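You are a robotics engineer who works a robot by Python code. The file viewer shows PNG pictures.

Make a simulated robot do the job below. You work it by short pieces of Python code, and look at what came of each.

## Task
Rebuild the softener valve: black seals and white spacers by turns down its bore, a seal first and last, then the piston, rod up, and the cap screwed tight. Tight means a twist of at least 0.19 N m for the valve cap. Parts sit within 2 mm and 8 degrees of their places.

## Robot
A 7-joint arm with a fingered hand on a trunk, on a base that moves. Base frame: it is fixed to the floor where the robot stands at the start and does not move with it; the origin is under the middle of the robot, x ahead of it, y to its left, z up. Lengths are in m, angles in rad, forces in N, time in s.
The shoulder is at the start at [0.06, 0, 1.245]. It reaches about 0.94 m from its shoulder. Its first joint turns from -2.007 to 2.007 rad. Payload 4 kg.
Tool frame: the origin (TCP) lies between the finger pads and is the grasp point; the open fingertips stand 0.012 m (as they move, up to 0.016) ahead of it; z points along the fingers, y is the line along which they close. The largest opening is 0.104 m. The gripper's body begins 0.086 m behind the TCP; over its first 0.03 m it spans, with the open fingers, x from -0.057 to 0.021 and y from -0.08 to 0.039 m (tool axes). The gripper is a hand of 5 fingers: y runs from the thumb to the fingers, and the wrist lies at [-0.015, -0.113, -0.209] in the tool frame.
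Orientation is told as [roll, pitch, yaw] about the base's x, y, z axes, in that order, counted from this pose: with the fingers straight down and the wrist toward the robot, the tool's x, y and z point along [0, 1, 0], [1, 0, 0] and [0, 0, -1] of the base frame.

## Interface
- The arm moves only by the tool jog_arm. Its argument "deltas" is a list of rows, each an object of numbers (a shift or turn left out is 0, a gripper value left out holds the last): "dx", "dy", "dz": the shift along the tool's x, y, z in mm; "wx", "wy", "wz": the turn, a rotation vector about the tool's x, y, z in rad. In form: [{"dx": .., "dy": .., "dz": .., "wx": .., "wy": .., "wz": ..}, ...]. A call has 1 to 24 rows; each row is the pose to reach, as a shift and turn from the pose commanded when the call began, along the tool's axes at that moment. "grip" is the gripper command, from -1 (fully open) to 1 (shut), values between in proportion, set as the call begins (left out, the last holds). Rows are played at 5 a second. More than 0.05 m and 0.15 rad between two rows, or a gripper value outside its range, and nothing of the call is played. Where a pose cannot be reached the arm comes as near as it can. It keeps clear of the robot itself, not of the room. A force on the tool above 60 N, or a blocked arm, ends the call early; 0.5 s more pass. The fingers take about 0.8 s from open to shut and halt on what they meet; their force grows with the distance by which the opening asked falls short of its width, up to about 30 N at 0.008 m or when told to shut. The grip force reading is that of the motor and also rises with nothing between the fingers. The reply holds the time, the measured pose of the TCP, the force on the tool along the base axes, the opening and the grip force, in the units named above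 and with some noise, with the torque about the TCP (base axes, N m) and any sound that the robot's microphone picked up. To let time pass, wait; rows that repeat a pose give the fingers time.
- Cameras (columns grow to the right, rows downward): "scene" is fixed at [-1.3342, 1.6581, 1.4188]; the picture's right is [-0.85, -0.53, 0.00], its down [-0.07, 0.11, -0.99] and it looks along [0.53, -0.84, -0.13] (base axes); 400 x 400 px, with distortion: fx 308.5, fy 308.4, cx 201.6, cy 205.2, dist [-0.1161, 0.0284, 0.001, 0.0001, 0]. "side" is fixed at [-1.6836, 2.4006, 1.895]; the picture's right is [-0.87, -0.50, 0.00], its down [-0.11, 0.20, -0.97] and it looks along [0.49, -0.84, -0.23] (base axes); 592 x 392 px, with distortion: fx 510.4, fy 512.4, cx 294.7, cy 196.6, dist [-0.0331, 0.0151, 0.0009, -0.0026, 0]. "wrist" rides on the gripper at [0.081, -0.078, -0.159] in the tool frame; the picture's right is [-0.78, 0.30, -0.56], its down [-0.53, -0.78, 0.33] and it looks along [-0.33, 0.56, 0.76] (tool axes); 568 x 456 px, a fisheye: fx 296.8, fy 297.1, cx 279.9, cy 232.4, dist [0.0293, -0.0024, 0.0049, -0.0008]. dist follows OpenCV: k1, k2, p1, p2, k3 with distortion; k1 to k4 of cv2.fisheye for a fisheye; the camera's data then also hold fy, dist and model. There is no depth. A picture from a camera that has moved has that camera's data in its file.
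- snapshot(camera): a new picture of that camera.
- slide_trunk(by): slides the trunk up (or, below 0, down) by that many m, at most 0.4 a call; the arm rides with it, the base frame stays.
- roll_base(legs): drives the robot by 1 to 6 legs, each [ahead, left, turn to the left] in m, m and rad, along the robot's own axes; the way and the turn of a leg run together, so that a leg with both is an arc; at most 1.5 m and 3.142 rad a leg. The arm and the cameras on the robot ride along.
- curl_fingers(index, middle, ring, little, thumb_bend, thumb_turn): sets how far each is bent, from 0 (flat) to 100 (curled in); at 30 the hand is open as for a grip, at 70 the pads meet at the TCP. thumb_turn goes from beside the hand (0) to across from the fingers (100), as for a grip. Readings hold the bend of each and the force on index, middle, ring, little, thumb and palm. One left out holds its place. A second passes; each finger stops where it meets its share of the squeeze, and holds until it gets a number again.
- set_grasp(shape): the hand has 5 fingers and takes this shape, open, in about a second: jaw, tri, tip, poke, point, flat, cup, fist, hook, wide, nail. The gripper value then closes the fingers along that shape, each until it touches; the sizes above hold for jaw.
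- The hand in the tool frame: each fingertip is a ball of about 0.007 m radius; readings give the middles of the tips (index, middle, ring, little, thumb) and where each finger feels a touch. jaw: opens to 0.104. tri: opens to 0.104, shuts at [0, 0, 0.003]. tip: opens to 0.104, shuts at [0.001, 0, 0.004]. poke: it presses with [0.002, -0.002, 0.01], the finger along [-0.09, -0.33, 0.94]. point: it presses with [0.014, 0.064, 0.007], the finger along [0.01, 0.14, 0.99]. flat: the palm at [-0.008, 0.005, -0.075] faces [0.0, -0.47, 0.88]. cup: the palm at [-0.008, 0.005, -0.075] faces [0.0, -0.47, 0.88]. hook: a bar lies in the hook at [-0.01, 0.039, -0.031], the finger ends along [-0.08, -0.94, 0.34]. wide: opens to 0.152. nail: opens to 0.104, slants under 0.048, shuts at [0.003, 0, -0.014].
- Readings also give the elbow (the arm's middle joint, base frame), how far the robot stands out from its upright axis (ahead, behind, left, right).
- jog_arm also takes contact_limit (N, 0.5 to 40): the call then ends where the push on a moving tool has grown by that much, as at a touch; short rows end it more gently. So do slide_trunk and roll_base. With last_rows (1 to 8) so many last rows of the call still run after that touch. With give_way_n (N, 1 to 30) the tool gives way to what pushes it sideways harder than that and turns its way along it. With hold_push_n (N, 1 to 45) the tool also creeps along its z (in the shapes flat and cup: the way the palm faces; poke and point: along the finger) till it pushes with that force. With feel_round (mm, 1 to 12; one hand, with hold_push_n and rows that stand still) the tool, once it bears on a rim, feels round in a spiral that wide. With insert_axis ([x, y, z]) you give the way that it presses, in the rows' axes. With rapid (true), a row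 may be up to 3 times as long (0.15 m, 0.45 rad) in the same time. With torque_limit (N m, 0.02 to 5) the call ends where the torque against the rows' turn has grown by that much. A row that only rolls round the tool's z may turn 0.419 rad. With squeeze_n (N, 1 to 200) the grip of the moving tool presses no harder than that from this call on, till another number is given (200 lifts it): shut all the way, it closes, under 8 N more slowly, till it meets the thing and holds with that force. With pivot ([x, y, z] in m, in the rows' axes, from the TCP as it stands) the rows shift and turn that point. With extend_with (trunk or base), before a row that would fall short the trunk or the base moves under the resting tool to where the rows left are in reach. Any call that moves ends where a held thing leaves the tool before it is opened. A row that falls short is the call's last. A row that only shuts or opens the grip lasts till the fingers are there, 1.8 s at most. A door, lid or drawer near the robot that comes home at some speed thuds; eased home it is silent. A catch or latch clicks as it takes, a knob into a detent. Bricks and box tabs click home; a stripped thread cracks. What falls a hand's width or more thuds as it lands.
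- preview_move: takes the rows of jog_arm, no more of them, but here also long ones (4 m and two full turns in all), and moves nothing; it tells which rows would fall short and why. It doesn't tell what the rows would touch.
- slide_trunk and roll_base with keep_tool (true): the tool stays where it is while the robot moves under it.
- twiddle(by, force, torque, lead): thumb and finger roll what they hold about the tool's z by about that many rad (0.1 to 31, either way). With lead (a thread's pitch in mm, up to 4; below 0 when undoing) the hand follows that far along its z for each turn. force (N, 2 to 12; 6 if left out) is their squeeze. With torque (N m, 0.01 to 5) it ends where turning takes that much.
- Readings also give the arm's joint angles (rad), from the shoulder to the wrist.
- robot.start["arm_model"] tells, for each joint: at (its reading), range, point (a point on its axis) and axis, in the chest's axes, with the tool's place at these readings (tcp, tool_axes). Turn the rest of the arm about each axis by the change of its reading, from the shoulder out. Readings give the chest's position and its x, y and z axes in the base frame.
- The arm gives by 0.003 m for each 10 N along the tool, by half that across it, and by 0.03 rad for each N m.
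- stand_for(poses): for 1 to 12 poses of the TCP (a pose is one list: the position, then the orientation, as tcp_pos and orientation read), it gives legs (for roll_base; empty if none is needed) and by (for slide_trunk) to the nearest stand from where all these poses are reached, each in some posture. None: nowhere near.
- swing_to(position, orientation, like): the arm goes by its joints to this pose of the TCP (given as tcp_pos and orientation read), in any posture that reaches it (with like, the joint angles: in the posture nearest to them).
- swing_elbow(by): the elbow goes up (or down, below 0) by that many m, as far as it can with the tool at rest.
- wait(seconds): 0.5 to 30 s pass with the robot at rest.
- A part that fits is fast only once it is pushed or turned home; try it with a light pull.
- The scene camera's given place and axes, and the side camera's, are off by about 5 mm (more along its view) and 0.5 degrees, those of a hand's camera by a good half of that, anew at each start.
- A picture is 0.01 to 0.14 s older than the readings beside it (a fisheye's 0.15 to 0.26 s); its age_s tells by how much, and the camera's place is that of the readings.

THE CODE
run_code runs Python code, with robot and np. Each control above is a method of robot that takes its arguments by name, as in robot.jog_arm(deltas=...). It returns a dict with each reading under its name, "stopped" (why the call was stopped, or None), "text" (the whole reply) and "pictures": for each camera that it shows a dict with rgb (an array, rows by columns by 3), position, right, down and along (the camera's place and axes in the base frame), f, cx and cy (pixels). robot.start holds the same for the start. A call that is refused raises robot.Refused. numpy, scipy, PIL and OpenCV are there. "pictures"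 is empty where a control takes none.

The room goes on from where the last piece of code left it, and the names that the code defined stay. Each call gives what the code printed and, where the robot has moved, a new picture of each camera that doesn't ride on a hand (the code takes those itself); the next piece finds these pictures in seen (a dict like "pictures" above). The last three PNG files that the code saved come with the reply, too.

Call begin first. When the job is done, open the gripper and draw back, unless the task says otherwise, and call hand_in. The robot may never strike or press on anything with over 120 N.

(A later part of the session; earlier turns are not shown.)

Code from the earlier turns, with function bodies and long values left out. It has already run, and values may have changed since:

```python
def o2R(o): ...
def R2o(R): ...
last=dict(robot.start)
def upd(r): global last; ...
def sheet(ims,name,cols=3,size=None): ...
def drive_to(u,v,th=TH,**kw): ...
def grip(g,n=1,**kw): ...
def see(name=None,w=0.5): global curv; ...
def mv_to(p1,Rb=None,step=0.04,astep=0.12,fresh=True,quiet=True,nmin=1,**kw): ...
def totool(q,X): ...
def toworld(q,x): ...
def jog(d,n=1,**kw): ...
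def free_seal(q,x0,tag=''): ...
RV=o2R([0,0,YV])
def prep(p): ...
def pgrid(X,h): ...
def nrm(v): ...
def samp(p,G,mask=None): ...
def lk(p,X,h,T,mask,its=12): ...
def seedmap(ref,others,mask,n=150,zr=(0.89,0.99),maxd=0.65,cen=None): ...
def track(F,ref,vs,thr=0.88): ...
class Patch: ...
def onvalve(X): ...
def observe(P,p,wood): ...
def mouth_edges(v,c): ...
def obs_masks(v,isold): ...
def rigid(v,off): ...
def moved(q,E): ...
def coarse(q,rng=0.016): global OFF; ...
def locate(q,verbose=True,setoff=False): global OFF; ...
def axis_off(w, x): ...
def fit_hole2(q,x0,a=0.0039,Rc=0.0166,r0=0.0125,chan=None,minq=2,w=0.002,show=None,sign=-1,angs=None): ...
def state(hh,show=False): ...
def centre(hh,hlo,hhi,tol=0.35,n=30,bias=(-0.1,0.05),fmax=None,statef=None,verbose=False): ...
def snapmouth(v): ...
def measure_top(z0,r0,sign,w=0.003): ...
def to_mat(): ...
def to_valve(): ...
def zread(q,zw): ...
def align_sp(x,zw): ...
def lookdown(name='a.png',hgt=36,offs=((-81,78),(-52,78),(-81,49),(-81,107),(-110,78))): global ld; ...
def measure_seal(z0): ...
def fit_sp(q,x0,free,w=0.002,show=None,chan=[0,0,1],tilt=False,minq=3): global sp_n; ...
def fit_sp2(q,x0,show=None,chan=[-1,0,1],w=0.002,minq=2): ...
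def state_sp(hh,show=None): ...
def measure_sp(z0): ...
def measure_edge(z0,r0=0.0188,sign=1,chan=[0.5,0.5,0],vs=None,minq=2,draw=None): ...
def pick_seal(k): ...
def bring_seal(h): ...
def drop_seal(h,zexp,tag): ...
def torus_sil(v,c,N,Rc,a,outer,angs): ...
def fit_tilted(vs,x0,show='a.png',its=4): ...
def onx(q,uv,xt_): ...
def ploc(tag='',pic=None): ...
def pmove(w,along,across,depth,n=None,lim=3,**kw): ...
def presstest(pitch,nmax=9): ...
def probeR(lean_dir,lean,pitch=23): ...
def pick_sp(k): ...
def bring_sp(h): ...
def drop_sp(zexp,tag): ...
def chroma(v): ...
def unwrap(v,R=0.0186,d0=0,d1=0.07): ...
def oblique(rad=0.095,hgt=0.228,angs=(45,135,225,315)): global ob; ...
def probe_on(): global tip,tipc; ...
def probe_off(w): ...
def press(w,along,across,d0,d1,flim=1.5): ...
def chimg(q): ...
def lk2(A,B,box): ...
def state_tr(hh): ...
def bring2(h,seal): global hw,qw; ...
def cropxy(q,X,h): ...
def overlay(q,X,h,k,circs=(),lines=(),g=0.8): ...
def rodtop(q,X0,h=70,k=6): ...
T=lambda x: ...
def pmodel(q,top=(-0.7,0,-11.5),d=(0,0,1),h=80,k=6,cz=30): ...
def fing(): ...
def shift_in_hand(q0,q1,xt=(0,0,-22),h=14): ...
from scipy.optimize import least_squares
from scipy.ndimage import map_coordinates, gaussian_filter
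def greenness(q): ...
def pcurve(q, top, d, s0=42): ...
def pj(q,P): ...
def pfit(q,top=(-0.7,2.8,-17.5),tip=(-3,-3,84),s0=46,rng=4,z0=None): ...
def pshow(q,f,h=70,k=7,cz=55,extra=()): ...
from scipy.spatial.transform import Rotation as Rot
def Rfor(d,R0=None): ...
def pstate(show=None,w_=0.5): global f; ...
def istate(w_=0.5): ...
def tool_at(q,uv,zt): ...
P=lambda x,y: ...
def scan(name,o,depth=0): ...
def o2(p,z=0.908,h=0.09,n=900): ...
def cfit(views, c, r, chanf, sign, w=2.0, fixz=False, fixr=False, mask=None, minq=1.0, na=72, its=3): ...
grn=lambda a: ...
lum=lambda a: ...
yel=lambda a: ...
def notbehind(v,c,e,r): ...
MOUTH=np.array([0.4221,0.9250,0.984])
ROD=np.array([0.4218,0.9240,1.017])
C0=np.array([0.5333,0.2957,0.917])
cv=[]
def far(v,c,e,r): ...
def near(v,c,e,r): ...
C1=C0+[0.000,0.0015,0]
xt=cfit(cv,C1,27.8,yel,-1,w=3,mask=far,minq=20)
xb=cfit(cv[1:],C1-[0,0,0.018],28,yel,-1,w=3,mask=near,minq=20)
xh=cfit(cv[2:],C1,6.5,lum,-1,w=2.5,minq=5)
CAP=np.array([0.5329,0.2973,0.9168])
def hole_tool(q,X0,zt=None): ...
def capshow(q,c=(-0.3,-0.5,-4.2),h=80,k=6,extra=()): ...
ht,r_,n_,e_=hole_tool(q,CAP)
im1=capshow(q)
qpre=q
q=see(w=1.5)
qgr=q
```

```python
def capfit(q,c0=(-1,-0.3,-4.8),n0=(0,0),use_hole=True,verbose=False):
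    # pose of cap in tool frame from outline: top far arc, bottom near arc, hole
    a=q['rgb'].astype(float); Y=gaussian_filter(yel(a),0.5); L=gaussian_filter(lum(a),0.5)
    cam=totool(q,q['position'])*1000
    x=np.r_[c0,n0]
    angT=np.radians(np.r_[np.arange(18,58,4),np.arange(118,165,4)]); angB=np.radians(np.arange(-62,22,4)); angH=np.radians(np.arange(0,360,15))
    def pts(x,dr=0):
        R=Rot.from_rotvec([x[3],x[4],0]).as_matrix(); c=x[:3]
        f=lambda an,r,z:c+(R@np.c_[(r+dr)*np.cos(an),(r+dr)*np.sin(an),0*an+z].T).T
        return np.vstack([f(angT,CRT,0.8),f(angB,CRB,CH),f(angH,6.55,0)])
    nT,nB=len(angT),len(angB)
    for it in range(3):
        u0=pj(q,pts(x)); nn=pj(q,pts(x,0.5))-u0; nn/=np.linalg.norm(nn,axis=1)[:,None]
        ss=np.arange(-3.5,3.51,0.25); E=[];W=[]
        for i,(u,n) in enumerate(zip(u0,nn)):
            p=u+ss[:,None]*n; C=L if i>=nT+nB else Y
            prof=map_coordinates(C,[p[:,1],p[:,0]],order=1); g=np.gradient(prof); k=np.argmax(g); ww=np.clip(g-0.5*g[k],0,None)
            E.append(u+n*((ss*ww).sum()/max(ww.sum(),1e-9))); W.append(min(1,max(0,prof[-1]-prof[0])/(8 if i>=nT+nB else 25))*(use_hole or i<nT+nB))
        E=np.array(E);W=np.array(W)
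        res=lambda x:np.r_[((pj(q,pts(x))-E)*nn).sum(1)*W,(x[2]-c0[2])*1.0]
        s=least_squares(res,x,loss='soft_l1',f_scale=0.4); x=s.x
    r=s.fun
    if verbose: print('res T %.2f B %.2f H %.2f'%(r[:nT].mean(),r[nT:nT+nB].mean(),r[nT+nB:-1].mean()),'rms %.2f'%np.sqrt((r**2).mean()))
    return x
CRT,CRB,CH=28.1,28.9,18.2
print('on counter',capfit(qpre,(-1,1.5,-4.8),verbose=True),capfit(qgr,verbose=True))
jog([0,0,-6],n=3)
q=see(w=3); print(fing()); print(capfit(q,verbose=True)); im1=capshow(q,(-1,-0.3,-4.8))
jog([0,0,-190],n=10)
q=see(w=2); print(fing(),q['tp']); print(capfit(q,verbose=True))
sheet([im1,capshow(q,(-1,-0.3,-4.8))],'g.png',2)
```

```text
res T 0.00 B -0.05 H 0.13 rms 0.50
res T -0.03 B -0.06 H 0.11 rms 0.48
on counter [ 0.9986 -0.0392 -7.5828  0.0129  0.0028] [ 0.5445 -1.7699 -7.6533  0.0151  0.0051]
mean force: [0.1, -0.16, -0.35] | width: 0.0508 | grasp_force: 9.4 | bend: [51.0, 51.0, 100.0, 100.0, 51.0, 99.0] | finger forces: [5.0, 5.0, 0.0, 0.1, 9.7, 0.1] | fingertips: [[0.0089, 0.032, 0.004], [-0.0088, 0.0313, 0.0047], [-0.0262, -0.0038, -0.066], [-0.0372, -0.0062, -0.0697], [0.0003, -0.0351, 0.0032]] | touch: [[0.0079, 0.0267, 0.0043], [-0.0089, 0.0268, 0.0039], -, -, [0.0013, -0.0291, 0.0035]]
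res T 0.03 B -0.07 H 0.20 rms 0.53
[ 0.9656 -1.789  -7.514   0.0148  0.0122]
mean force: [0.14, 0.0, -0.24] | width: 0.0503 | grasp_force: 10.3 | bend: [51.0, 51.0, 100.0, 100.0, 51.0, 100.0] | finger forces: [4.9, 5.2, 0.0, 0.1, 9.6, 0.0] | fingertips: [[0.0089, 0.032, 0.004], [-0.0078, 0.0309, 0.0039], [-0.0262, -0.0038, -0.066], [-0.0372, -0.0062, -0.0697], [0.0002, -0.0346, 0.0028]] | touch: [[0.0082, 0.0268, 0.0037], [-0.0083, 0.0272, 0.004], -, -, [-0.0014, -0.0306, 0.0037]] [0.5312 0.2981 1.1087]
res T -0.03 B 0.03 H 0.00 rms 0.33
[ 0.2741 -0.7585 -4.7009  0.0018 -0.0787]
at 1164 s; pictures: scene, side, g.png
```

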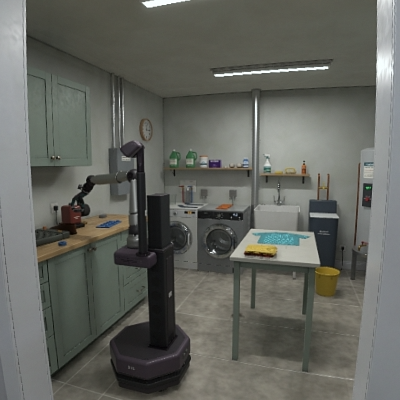

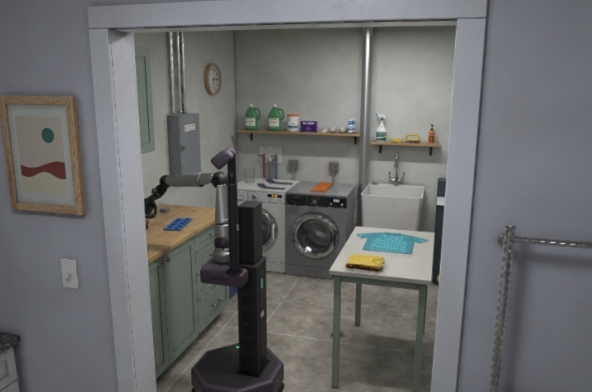

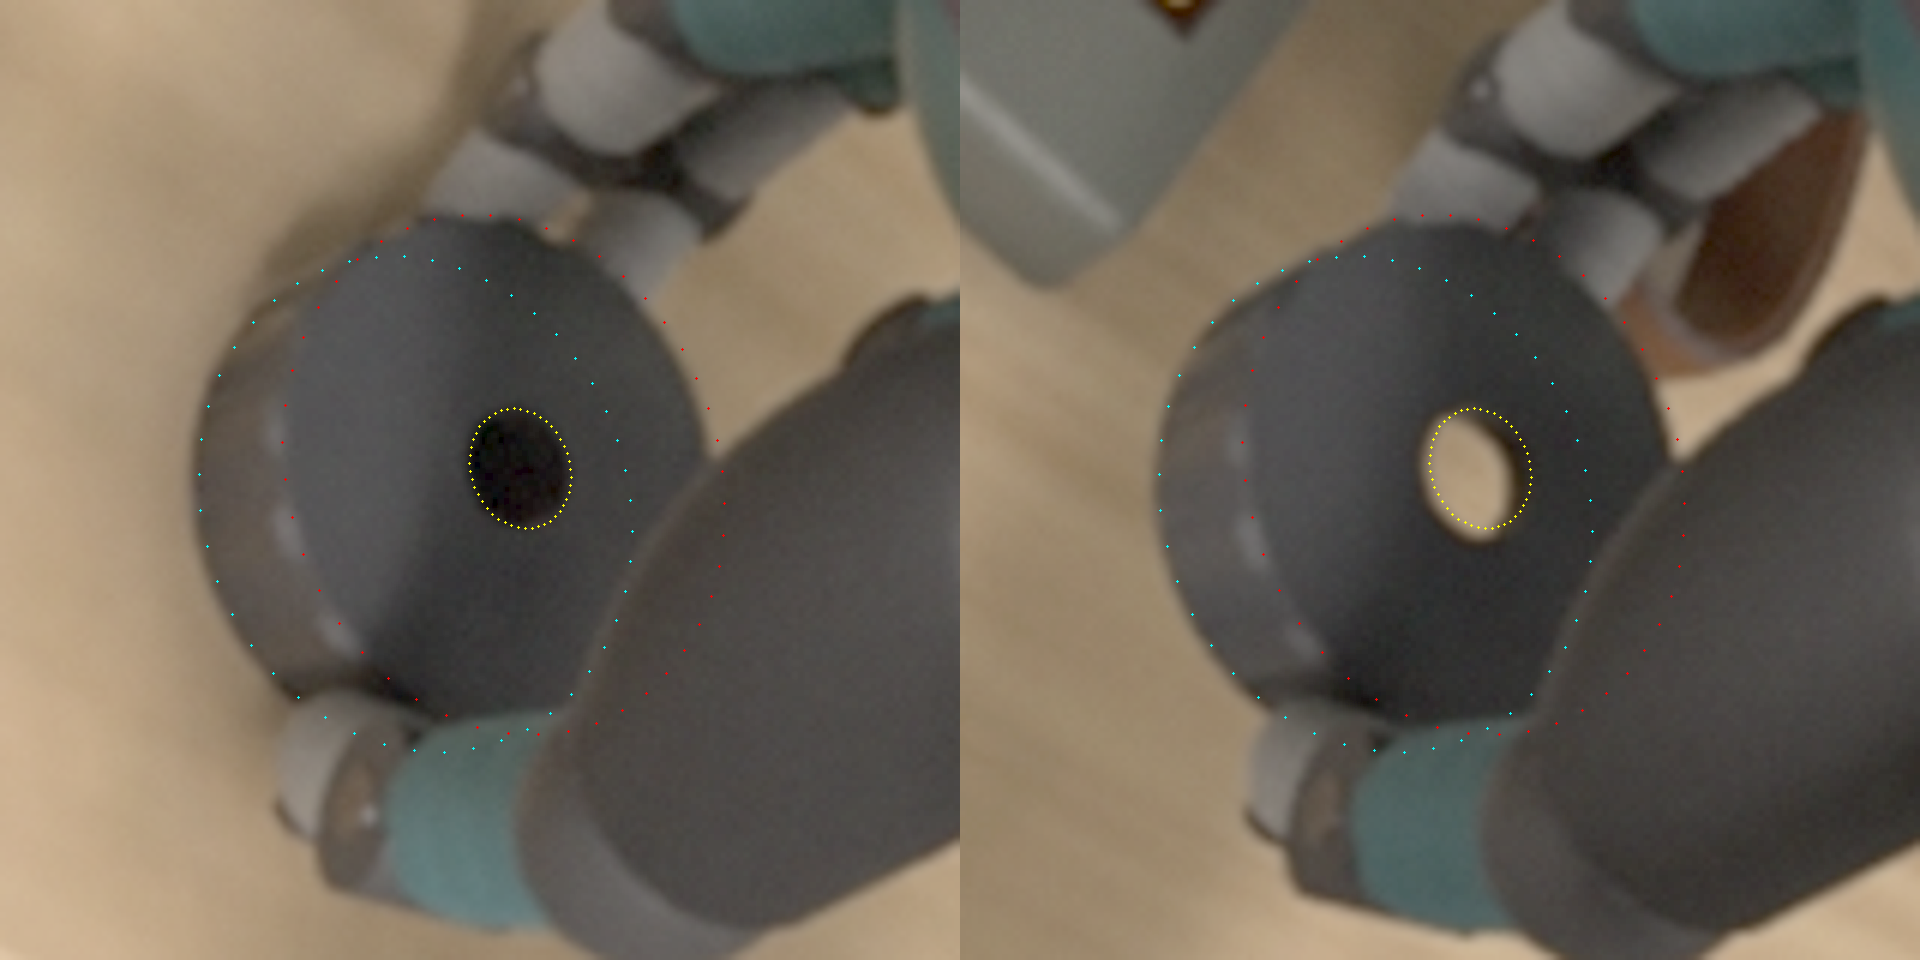

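```python
drive_to(0.01,0.62)
q=see(); print(q['tp'],fing())
mv_to(np.array([MOUTH[0],MOUTH[1],1.075]),RV,step=0.03,astep=0.06)
q=see(); print(last['text'])
print(coarse(q)); w=locate(q,setoff=True)
def capfit2(q,c0=(-0.6,-1.0,-4.8)):
    return capfit(q,c0,use_hole=False,verbose=True)
print('ref',capfit2(qgr)); print('now',capfit2(q))
def W2Q(q,w,X): return toworld(q,totool(w,np.array(X)))
im=capshow(q,(-0.6,-1.0,-4.8),h=90,k=6,extra=[(W2Q(q,w,MOUTH),0.0233,'white'),(W2Q(q,w,ROD),0.006,'lime')]); im.save('g.png')
print(axis_off(w,np.array([-0.6,-1,-4.8])/1000))
```

```text
t 1166.5 p [0.421, 0.6937, 1.1093] o [0.001, 0.002, 0.314] F [0.2, -0.4, -0.1] M [0.05, -0.01, -0.03] w 0.0507 gf 10.2 ff [4.7, 5.3, 0.0, 0.0, 9.9, 0.1]  
   | touch: [[0.0072, 0.0272, 0.0041], [-0.0079, 0.0271, 0.0033], -, -, [-0.0007, -0.0296, 0.0035]]
   base [0.0138 0.614  0.    ] 0.26
[0.4206 0.6933 1.1089] mean force: [0.0, -0.09, -0.47] | width: 0.0507 | grasp_force: 10.5 | bend: [51.0, 51.0, 100.0, 100.0, 49.0, 100.0] | finger forces: [4.7, 5.2, 0.0, 0.0, 9.9, 0.1] | fingertips: [[0.0089, 0.032, 0.004], [-0.0075, 0.0324, 0.0033], [-0.0262, -0.0038, -0.066], [-0.0372, -0.0062, -0.0697], [-0.0005, -0.034, 0.003]] | touch: [[0.0084, 0.0268, 0.0031], [-0.0075, 0.0276, 0.0036], -, -, [-0.002, -0.0288, 0.0032]]
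clock: 1170.6
tcp_pos: [0.422, 0.9267, 1.0759]
orientation: [-0.004, -0.004, 0.55]
wrist_force: [-0.8, -0.4, -0.6]
mean force: [0.0, -0.12, -0.18]
moment: [-0.02, 0.0, 0.01]
width: 0.0507
grasp_force: 10.0
shape: tri
bend: [51.0, 51.0, 100.0, 100.0, 50.0, 100.0]
finger forces: [5.1, 5.0, 0.0, 0.0, 9.7, 0.1]
fingertips: [[0.0089, 0.032, 0.004], [-0.0075, 0.0324, 0.0033], [-0.0262, -0.0038, -0.066], [-0.0372, -0.0062, -0.0697], [0.0005, -0.0348, 0.0034]]
touch: [[0.0081, 0.0272, 0.0039], [-0.0082, 0.028, 0.0031], -, -, [0.0001, -0.0285, 0.0033]]
joint angles: [0.276, 0.478, 0.812, 1.321, -0.52, 0.852, 0.29]
elbow: [0.0774, 0.6114, 1.3163]
trunk travel left (down, up): [-0.585, 0.405]
robot x, y, heading: [-0.1386, 0.5985, 0.26]
stands out: [0.696, 0.276, 0.276, 0.276]
chest position: [-0.1382, 0.6004, 1.0047]
chest axes: [[0.9667, 0.2558, -0.0015], [-0.2558, 0.9667, -0.0008], [0.0013, 0.0012, 1.0]]
coarse (np.float64(0.9605793940417235), np.float64(0.0), np.float64(0.0))
None
   loc n 57 res 0.72 E [ 0.7  0.1 -0.  -0.1  0.9  1.8] mouth(tool) [-0.7  -1.37 90.81] tilt [-4.6 -2.3]
res T -0.04 B -0.01 H 0.00 rms 0.26
ref [-0.0133 -1.0559 -4.8482 -0.0423 -0.0293]
res T -0.02 B 0.02 H 0.00 rms 0.32
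now [ 0.6347 -1.05   -4.7061 -0.0219 -0.0959]
(array([-0.5421, -0.1512,  0.0021]), np.float64(95.60813174155824))
at 1171 s; pictures: scene, side, g.png
```

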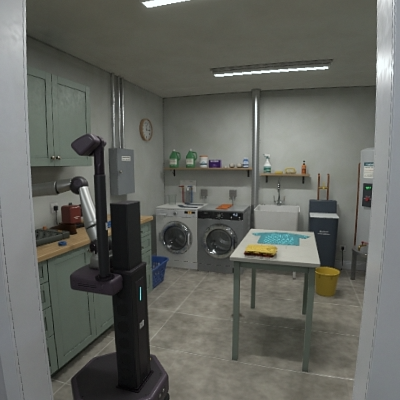

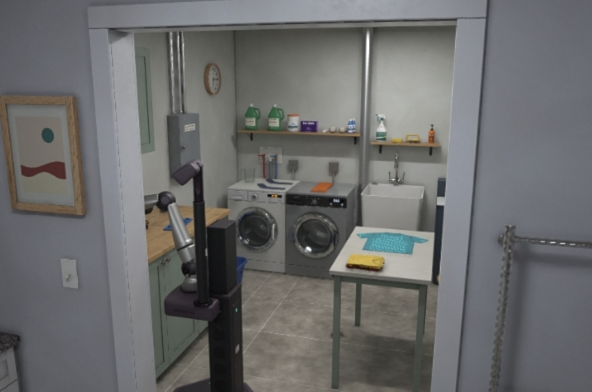

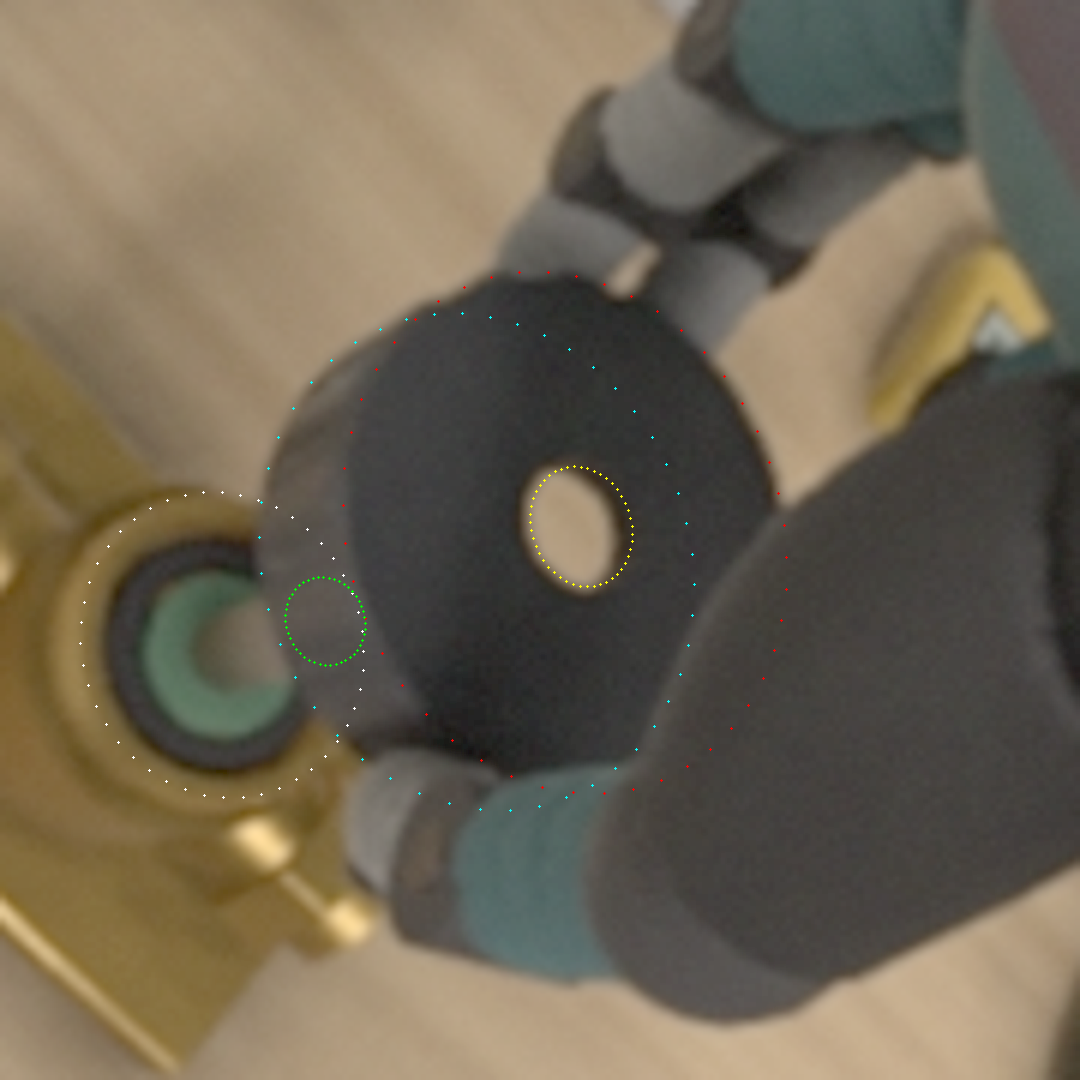

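```python
CT=np.array([-0.3,-1.0,-4.8])
def cstate(w_=0.5,target='rod',h=70,k=7):
    q=see(w=w_); w=locate(q,verbose=False)
    om,hm=axis_off(w,CT/1000)
    rt=totool(w,ROD)*1000
    dn=w['tR'].T@np.array([0,0,-1.])
    orod=rt-dn*((rt[2]-CT[2])/dn[2])-CT
    print('off neck',np.round(om[:2],2),'off rod',np.round(orod[:2],2),'cap top over rim %.1f'%hm,'tilt',np.round(dn[:2]*1000),'F',last['mean force'],'M',last['moment'],'ff',[last['finger forces'][i] for i in (0,1,4)])
    im=capshow(q,CT,h=h,k=k,extra=[(W2Q(q,w,MOUTH),0.0233,'white'),(W2Q(q,w,ROD),0.0048,'lime')])
    return dict(q=q,w=w,om=om,orod=orod,h=hm,dn=dn,im=im)
s=cstate()
jog(list(s['orod']+s['dn']*(s['h']-50)),n=5,contact_limit=3); s=cstate(); ims=[s['im']]
jog(list(s['orod']+s['dn']*(s['h']-40)),n=4,contact_limit=2); s=cstate(); ims.append(s['im'])
sheet(ims,'g.png',2)
```

```text
off neck [-1.46  0.51] off rod [-2.16 -0.27] cap top over rim 95.6 tilt [ 5. -3.] F [-0.3, -0.33, -0.16] M [0.02, 0.03, -0.01] ff [5.2, 4.9, 9.7]
off neck [3.05 2.04] off rod [2.36 1.27] cap top over rim 48.9 tilt [ 3. -3.] F [0.07, -0.04, -0.31] M [-0.03, 0.0, 0.02] ff [5.1, 5.0, 9.7]
off neck [0.77 0.17] off rod [ 0.07 -0.61] cap top over rim 41.2 tilt [ 4. -3.] F [0.21, -0.45, -0.36] M [0.03, 0.02, -0.01] ff [5.3, 4.3, 9.5]
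at 1176 s; pictures: scene, side, g.png
```

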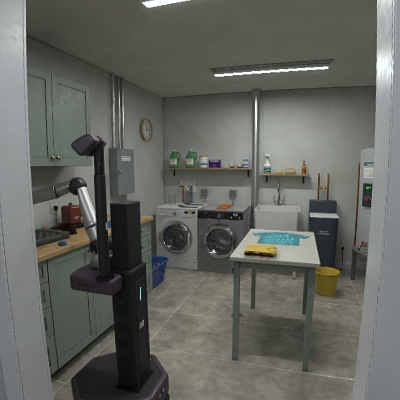

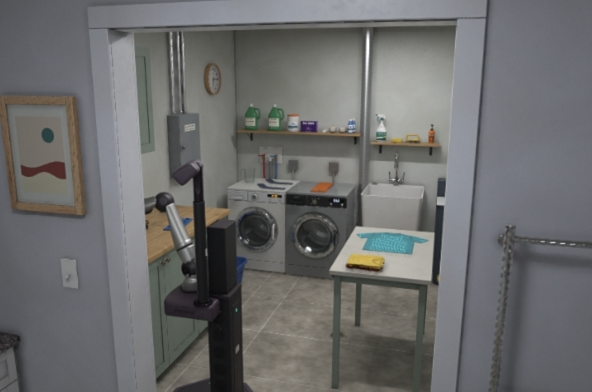

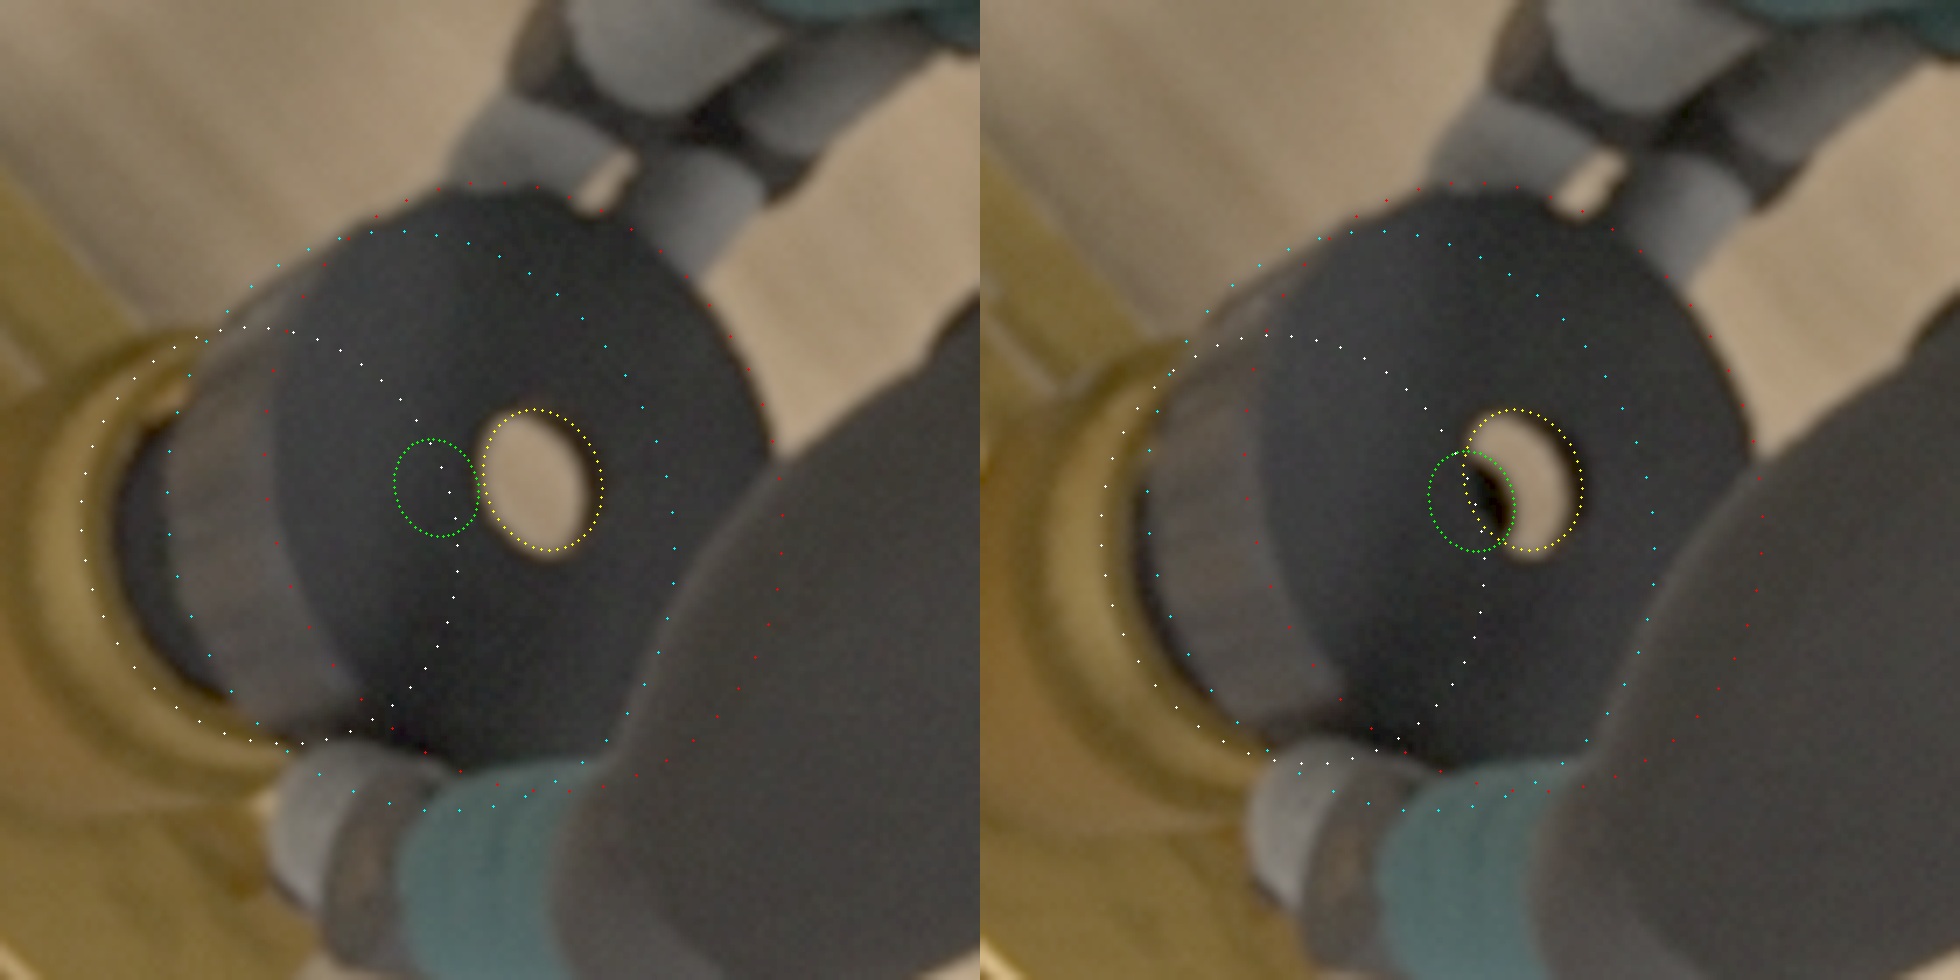

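```python
CT=np.array([-0.55,-1.35,-4.8])
s=cstate()
jog(list(s['orod']*0.7+s['dn']*6),n=6,contact_limit=2); print(last['stopped']); s=cstate(); ims=[s['im']]
if last['mean force'][2]<0.6:
    jog(list(s['orod']*0.5+s['dn']*6),n=6,contact_limit=2); print(last['stopped']); s=cstate(); ims.append(s['im'])
sheet(ims,'g.png',2)
```

```text
off neck [0.87 0.49] off rod [ 0.17 -0.29] cap top over rim 41.3 tilt [ 4. -3.] F [0.0, 0.7, -0.06] M [0.01, -0.01, -0.02] ff [5.1, 4.5, 9.4]
None
off neck [1.06 1.51] off rod [0.36 0.73] cap top over rim 34.7 tilt [ 3. -4.] F [-0.33, -0.07, -0.3] M [0.01, -0.03, 0.01] ff [5.4, 4.5, 9.4]
None
off neck [1.04 0.38] off rod [ 0.34 -0.4 ] cap top over rim 29.1 tilt [ 3. -3.] F [0.04, 0.31, 0.01] M [0.02, -0.02, 0.02] ff [5.2, 4.4, 9.4]
at 1180 s; pictures: scene, side, g.png
```

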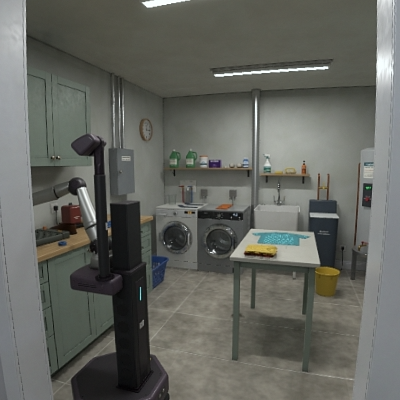

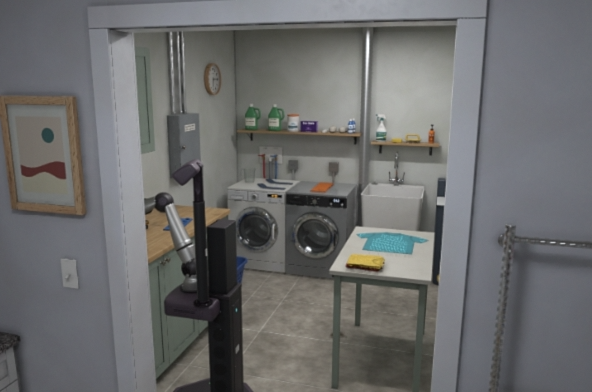

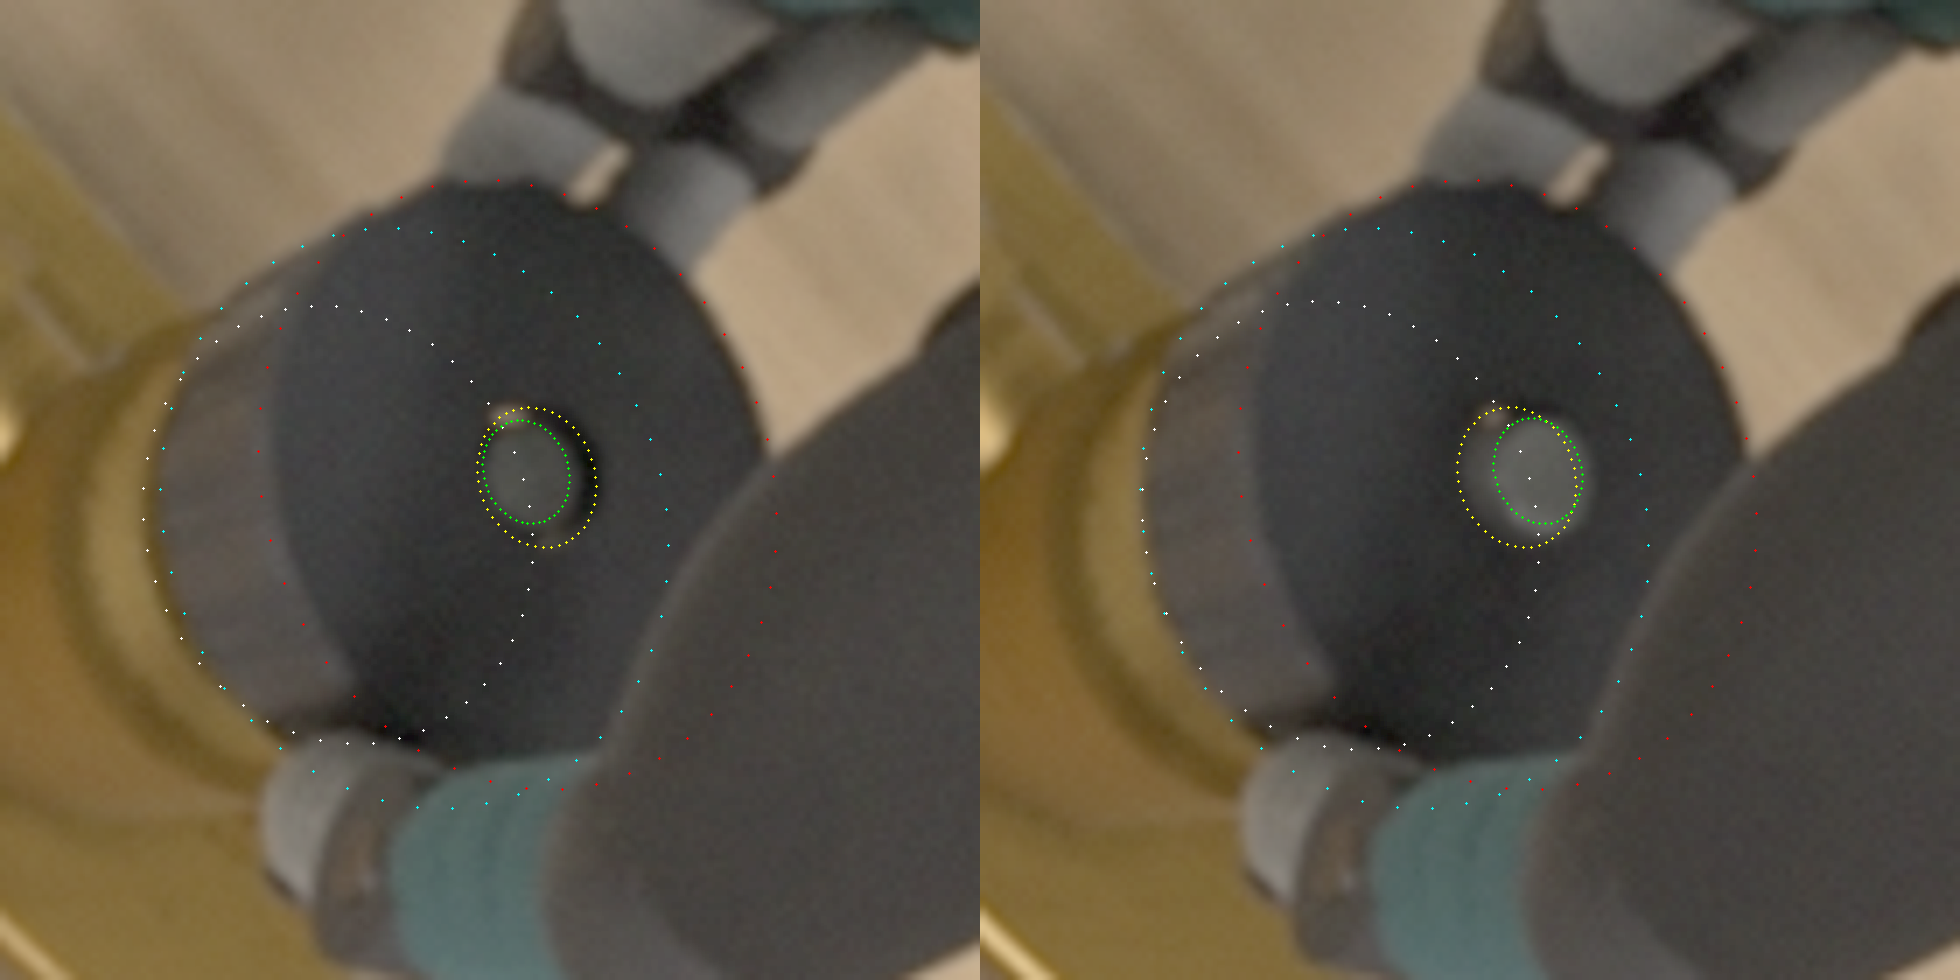

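```python
ims=[]
jog(list(s['om']*0.9+s['dn']*(s['h']-21)),n=6,contact_limit=2); print(last['stopped']); s=cstate()
for i in range(4):
    if np.hypot(*s['om'][:2])<0.5: break
    jog(list(s['om']*0.8),n=1); s=cstate()
ims.append(s['im'])
for i in range(6):
    jog(list(s['om']*0.4+s['dn']*3),n=4,contact_limit=2.5); st=last['stopped']; s=cstate()
    if st or last['mean force'][2]>1.0: print(st); break
ims.append(s['im'])
sheet(ims,'g.png',2); print(last['text'])
```

```text
None
off neck [-0.51 -0.05] off rod [-1.2  -0.83] cap top over rim 19.9 tilt [ 3. -4.] F [0.25, -0.2, -0.4] M [0.04, -0.01, 0.01] ff [5.2, 4.4, 9.3]
off neck [-0.2  -0.29] off rod [-0.89 -1.07] cap top over rim 20.0 tilt [ 3. -3.] F [-0.17, -0.07, -0.46] M [0.0, -0.01, 0.01] ff [5.2, 4.6, 9.3]
off neck [0.86 0.11] off rod [ 0.16 -0.67] cap top over rim 18.2 tilt [ 3. -3.] F [0.15, 0.07, -0.32] M [0.0, -0.02, -0.01] ff [5.0, 4.5, 9.4]
off neck [0.05 0.36] off rod [-0.64 -0.42] cap top over rim 14.5 tilt [ 3. -3.] F [-0.06, -0.9, -0.02] M [-0.02, -0.02, 0.02] ff [4.7, 4.6, 9.4]
t 1188.8 p [0.4232, 0.9257, 0.9922] o [-0.004, -0.004, 0.55] F [0.3, -1.8, 0.8] M [-0.01, -0.02, 0.0] w 0.0503 gf 10.2 ff [4.6, 4.5, 0.0, 0.1, 9.6, 0.1] STOP: stopped in row 4: the force on the tool changed by as much as was asked; the commanded pose now lies on the row's line, as far along as the tool got
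   | touch: [[0.0075, 0.0273, 0.0036], [-0.0081, 0.0274, 0.0042], -, -, [-0.0016, -0.0306, 0.0028]]
   | joints allow a turn about the tool's z of: [2.094, -1.92]
   | stopped in row 4: the force on the tool changed by as much as was asked; the commanded pose now lies on the row's line, as far along as the tool got
off neck [0.1  0.22] off rod [-0.6  -0.56] cap top over rim 13.0 tilt [ 3. -3.] F [-0.13, -1.85, 0.09] M [0.0, 0.01, -0.01] ff [4.6, 4.5, 9.5]
stopped in row 4: the force on the tool changed by as much as was asked; the commanded pose now lies on the row's line, as far along as the tool got
clock: 1189.3
tcp_pos: [0.4232, 0.9257, 0.9923]
orientation: [-0.004, -0.004, 0.55]
wrist_force: [0.1, -1.3, 0.9]
mean force: [-0.13, -1.85, 0.09]
moment: [0.0, 0.01, -0.01]
width: 0.0503
grasp_force: 9.8
shape: tri
bend: [51.0, 51.0, 100.0, 100.0, 51.0, 100.0]
finger forces: [4.6, 4.5, 0.0, 0.0, 9.5, 0.0]
fingertips: [[0.0082, 0.0306, 0.0042], [-0.0078, 0.0323, 0.0043], [-0.0262, -0.0038, -0.066], [-0.0372, -0.0062, -0.0697], [-0.0001, -0.0348, 0.0029]]
touch: [[0.0063, 0.0264, 0.0039], [-0.0081, 0.027, 0.0045], -, -, [-0.0005, -0.0297, 0.0031]]
joint angles: [0.236, 0.525, 0.717, 1.482, -0.593, 0.642, 0.375]
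elbow: [0.0953, 0.6179, 1.3105]
trunk travel left (down, up): [-0.585, 0.405]
robot x, y, heading: [-0.1386, 0.5985, 0.26]
stands out: [0.696, 0.276, 0.276, 0.276]
chest position: [-0.1382, 0.6001, 1.0047]
chest axes: [[0.9667, 0.2558, -0.0015], [-0.2558, 0.9667, -0.0006], [0.0013, 0.0009, 1.0]]
at 1189 s; pictures: scene, side, g.png
```

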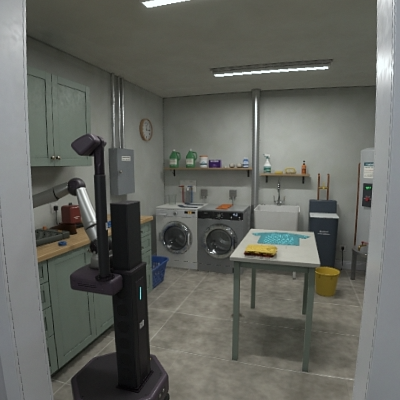

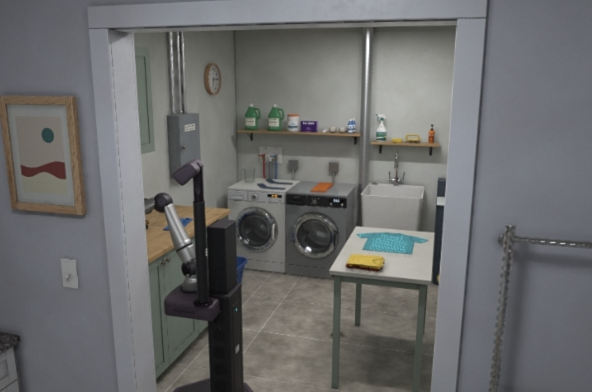

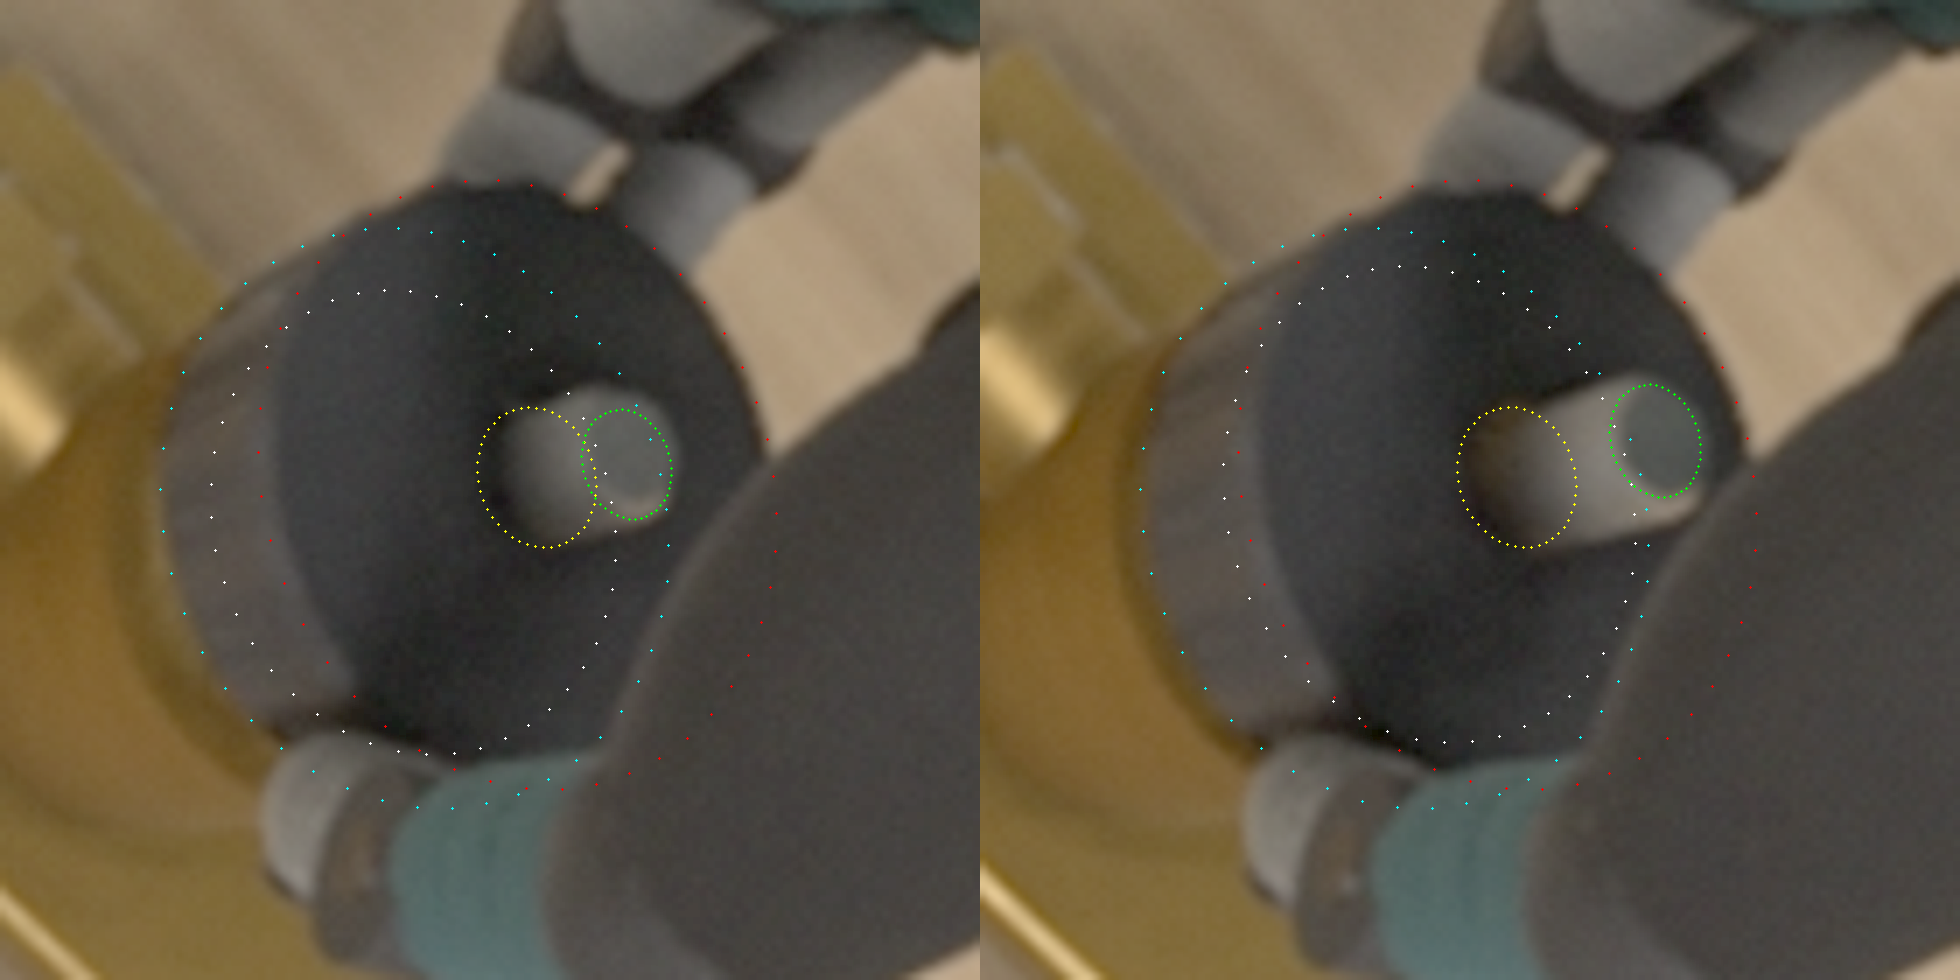

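```python
def relieve(s,gain=0.25,lim=1.0):
    F=np.array(last['mean force']); F[2]=0
    d=s['q']['tR'].T@F*gain; n=np.linalg.norm(d)
    return d if n<lim else d*lim/n
for i in range(6):
    jog(list(relieve(s)+s['dn']*2),n=3,contact_limit=4); st=last['stopped']; s=cstate()
    if last['mean force'][2]>2.0: break
s['im'].save('g.png'); print(last['text'])
```

```text
off neck [0.4  0.47] off rod [-0.29 -0.31] cap top over rim 12.5 tilt [ 2. -6.] F [1.06, -0.16, 3.55] M [0.04, -0.03, 0.01] ff [5.5, 5.1, 9.4]
clock: 1190.8
tcp_pos: [0.4231, 0.9254, 0.9918]
orientation: [-0.004, -0.005, 0.55]
wrist_force: [1.0, 0.7, 3.1]
mean force: [1.06, -0.16, 3.55]
moment: [0.04, -0.03, 0.01]
width: 0.0503
grasp_force: 10.1
shape: tri
bend: [51.0, 51.0, 100.0, 100.0, 51.0, 100.0]
finger forces: [5.5, 5.1, 0.1, 0.0, 9.4, 0.0]
fingertips: [[0.0082, 0.0306, 0.0042], [-0.0078, 0.0323, 0.0043], [-0.0262, -0.0038, -0.066], [-0.0372, -0.0062, -0.0697], [-0.0001, -0.0348, 0.0029]]
touch: [[0.0068, 0.0262, 0.0041], [-0.0083, 0.0275, 0.0045], -, -, [-0.0018, -0.03, 0.0033]]
joint angles: [0.237, 0.525, 0.717, 1.485, -0.592, 0.637, 0.374]
elbow: [0.0938, 0.6187, 1.3066]
trunk travel left (down, up): [-0.585, 0.405]
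robot x, y, heading: [-0.1386, 0.5985, 0.26]
stands out: [0.695, 0.276, 0.276, 0.276]
chest position: [-0.1383, 0.6002, 1.0048]
chest axes: [[0.9667, 0.2559, -0.0014], [-0.2559, 0.9667, -0.0007], [0.0012, 0.001, 1.0]]
at 1191 s; pictures: scene, side, g.png
```

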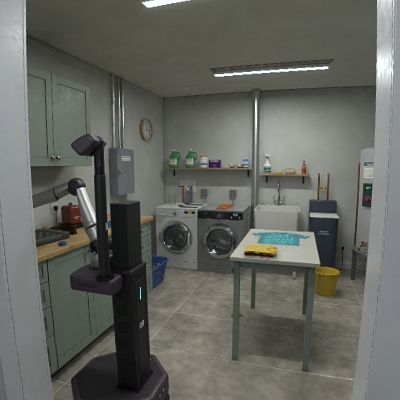

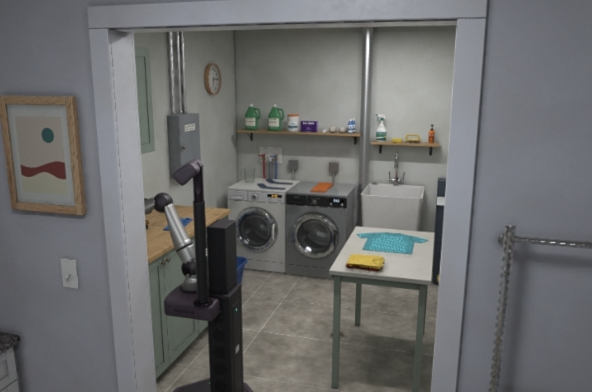

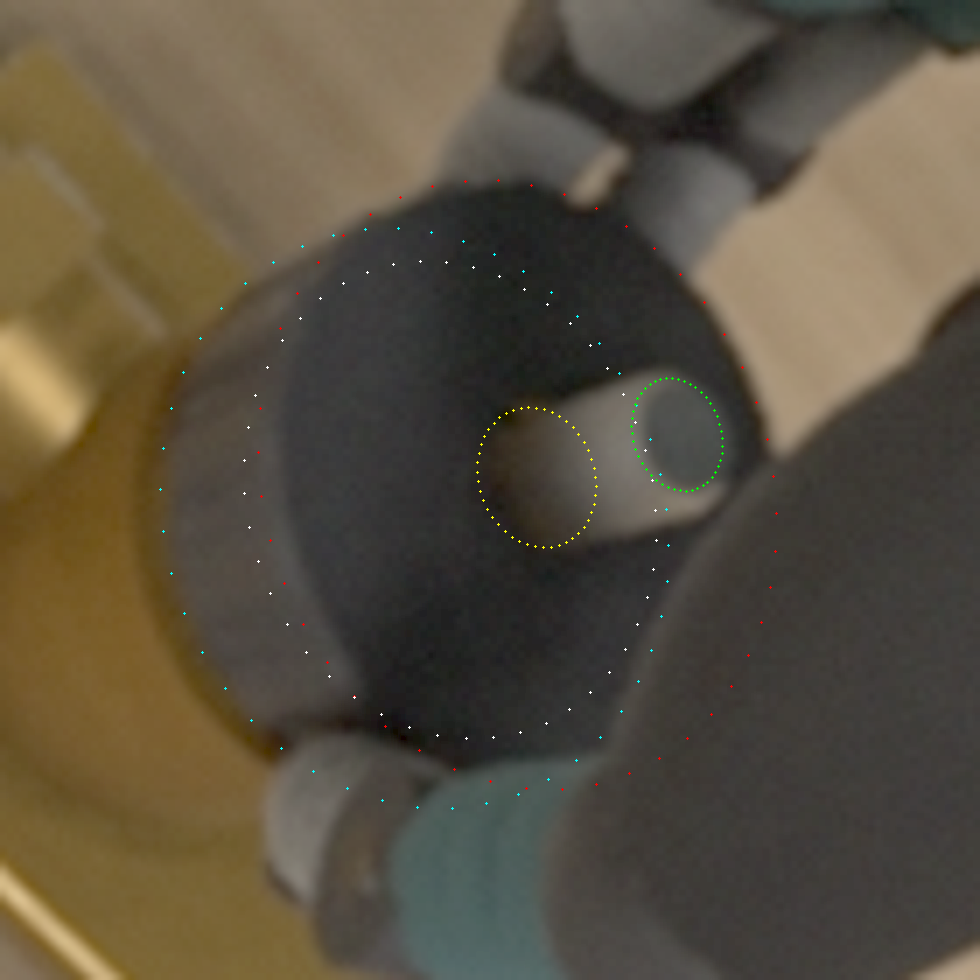

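```python
turned=0.0
def turn(a,push=4,tl=0.15,step=0.09,side=None):
    global turned
    n=max(1,int(np.ceil(abs(a)/step)))
    sd=np.zeros(3) if side is None else side
    rows=[dict(dx=float(sd[0]*min(1,(i+1)/2)),dy=float(sd[1]*min(1,(i+1)/2)),wz=float(a*(i+1)/n)) for i in range(n)]
    y0=last['orientation'][2]
    kw=dict(pivot=[float(CT[0]/1000),float(CT[1]/1000),0.0])
    if push: kw['hold_push_n']=push
    if tl: kw['torque_limit']=tl
    r=robot.jog_arm(deltas=rows,**kw); upd(r)
    turned+=y0-r['orientation'][2]
    extra=[l for l in r['text'].split('\n') if l.split(':')[0] not in ('clock','tcp_pos','orientation','wrist_force','mean force','moment','width','grasp_force','shape','bend','finger forces','fingertips','touch','joint angles','elbow','trunk travel left (down, up)','robot x, y, heading','stands out','chest position','chest axes')]
    print('turned %.2f'%turned,'p',r['tcp_pos'],'o',r['orientation'],'F',r['wrist_force'],'M',r['moment'],'ff',[r['finger forces'][i] for i in (0,1,4)],extra)
    return r
def rel(gain=0.2,lim=1.0):
    F=np.array(last.get('mean force') or last['wrist_force'],float); F[2]=0
    d=o2R(last['orientation']).T@F*gain; n=np.linalg.norm(d)
    return d if n<lim else d*lim/n
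ims=[]
for i in range(3):
    r=turn(0.35,side=rel())
    q=see(); print('    rest F',last['mean force'],'M',last['moment'],'z',round(q['tp'][2],4))
    ims.append(capshow(q,CT,h=110,k=3))
    if r['stopped']: break
sheet(ims,'g.png',3)
```

```text
turned 0.34 p [0.4234, 0.9252, 0.9917] o [0.002, -0.003, 0.208] F [0.9, -0.7, 3.7] M [-0.03, 0.0, 0.01] ff [4.8, 4.9, 9.5] ["joints allow a turn about the tool's z of: [1.745, -2.269]"]
    rest F [0.28, -0.4, 3.91] M [0.02, -0.01, 0.05] z 0.993
turned 0.69 p [0.4231, 0.926, 0.9926] o [0.006, -0.002, -0.139] F [1.6, 0.2, 3.4] M [-0.03, 0.01, 0.05] ff [5.0, 5.3, 9.2] ["joints allow a turn about the tool's z of: [1.396, -2.618]"]
    rest F [0.79, -0.32, 3.96] M [0.01, 0.0, 0.05] z 0.9924
turned 1.04 p [0.4237, 0.9254, 0.9916] o [0.0, -0.001, -0.497] F [1.2, 0.4, 4.0] M [0.02, 0.06, 0.05] ff [5.7, 5.5, 10.0] ["joints allow a turn about the tool's z of: [1.047, -2.967]"]
    rest F [1.36, 0.39, 4.04] M [0.0, 0.0, 0.04] z 0.9921
at 1197 s; pictures: scene, side, g.png
```

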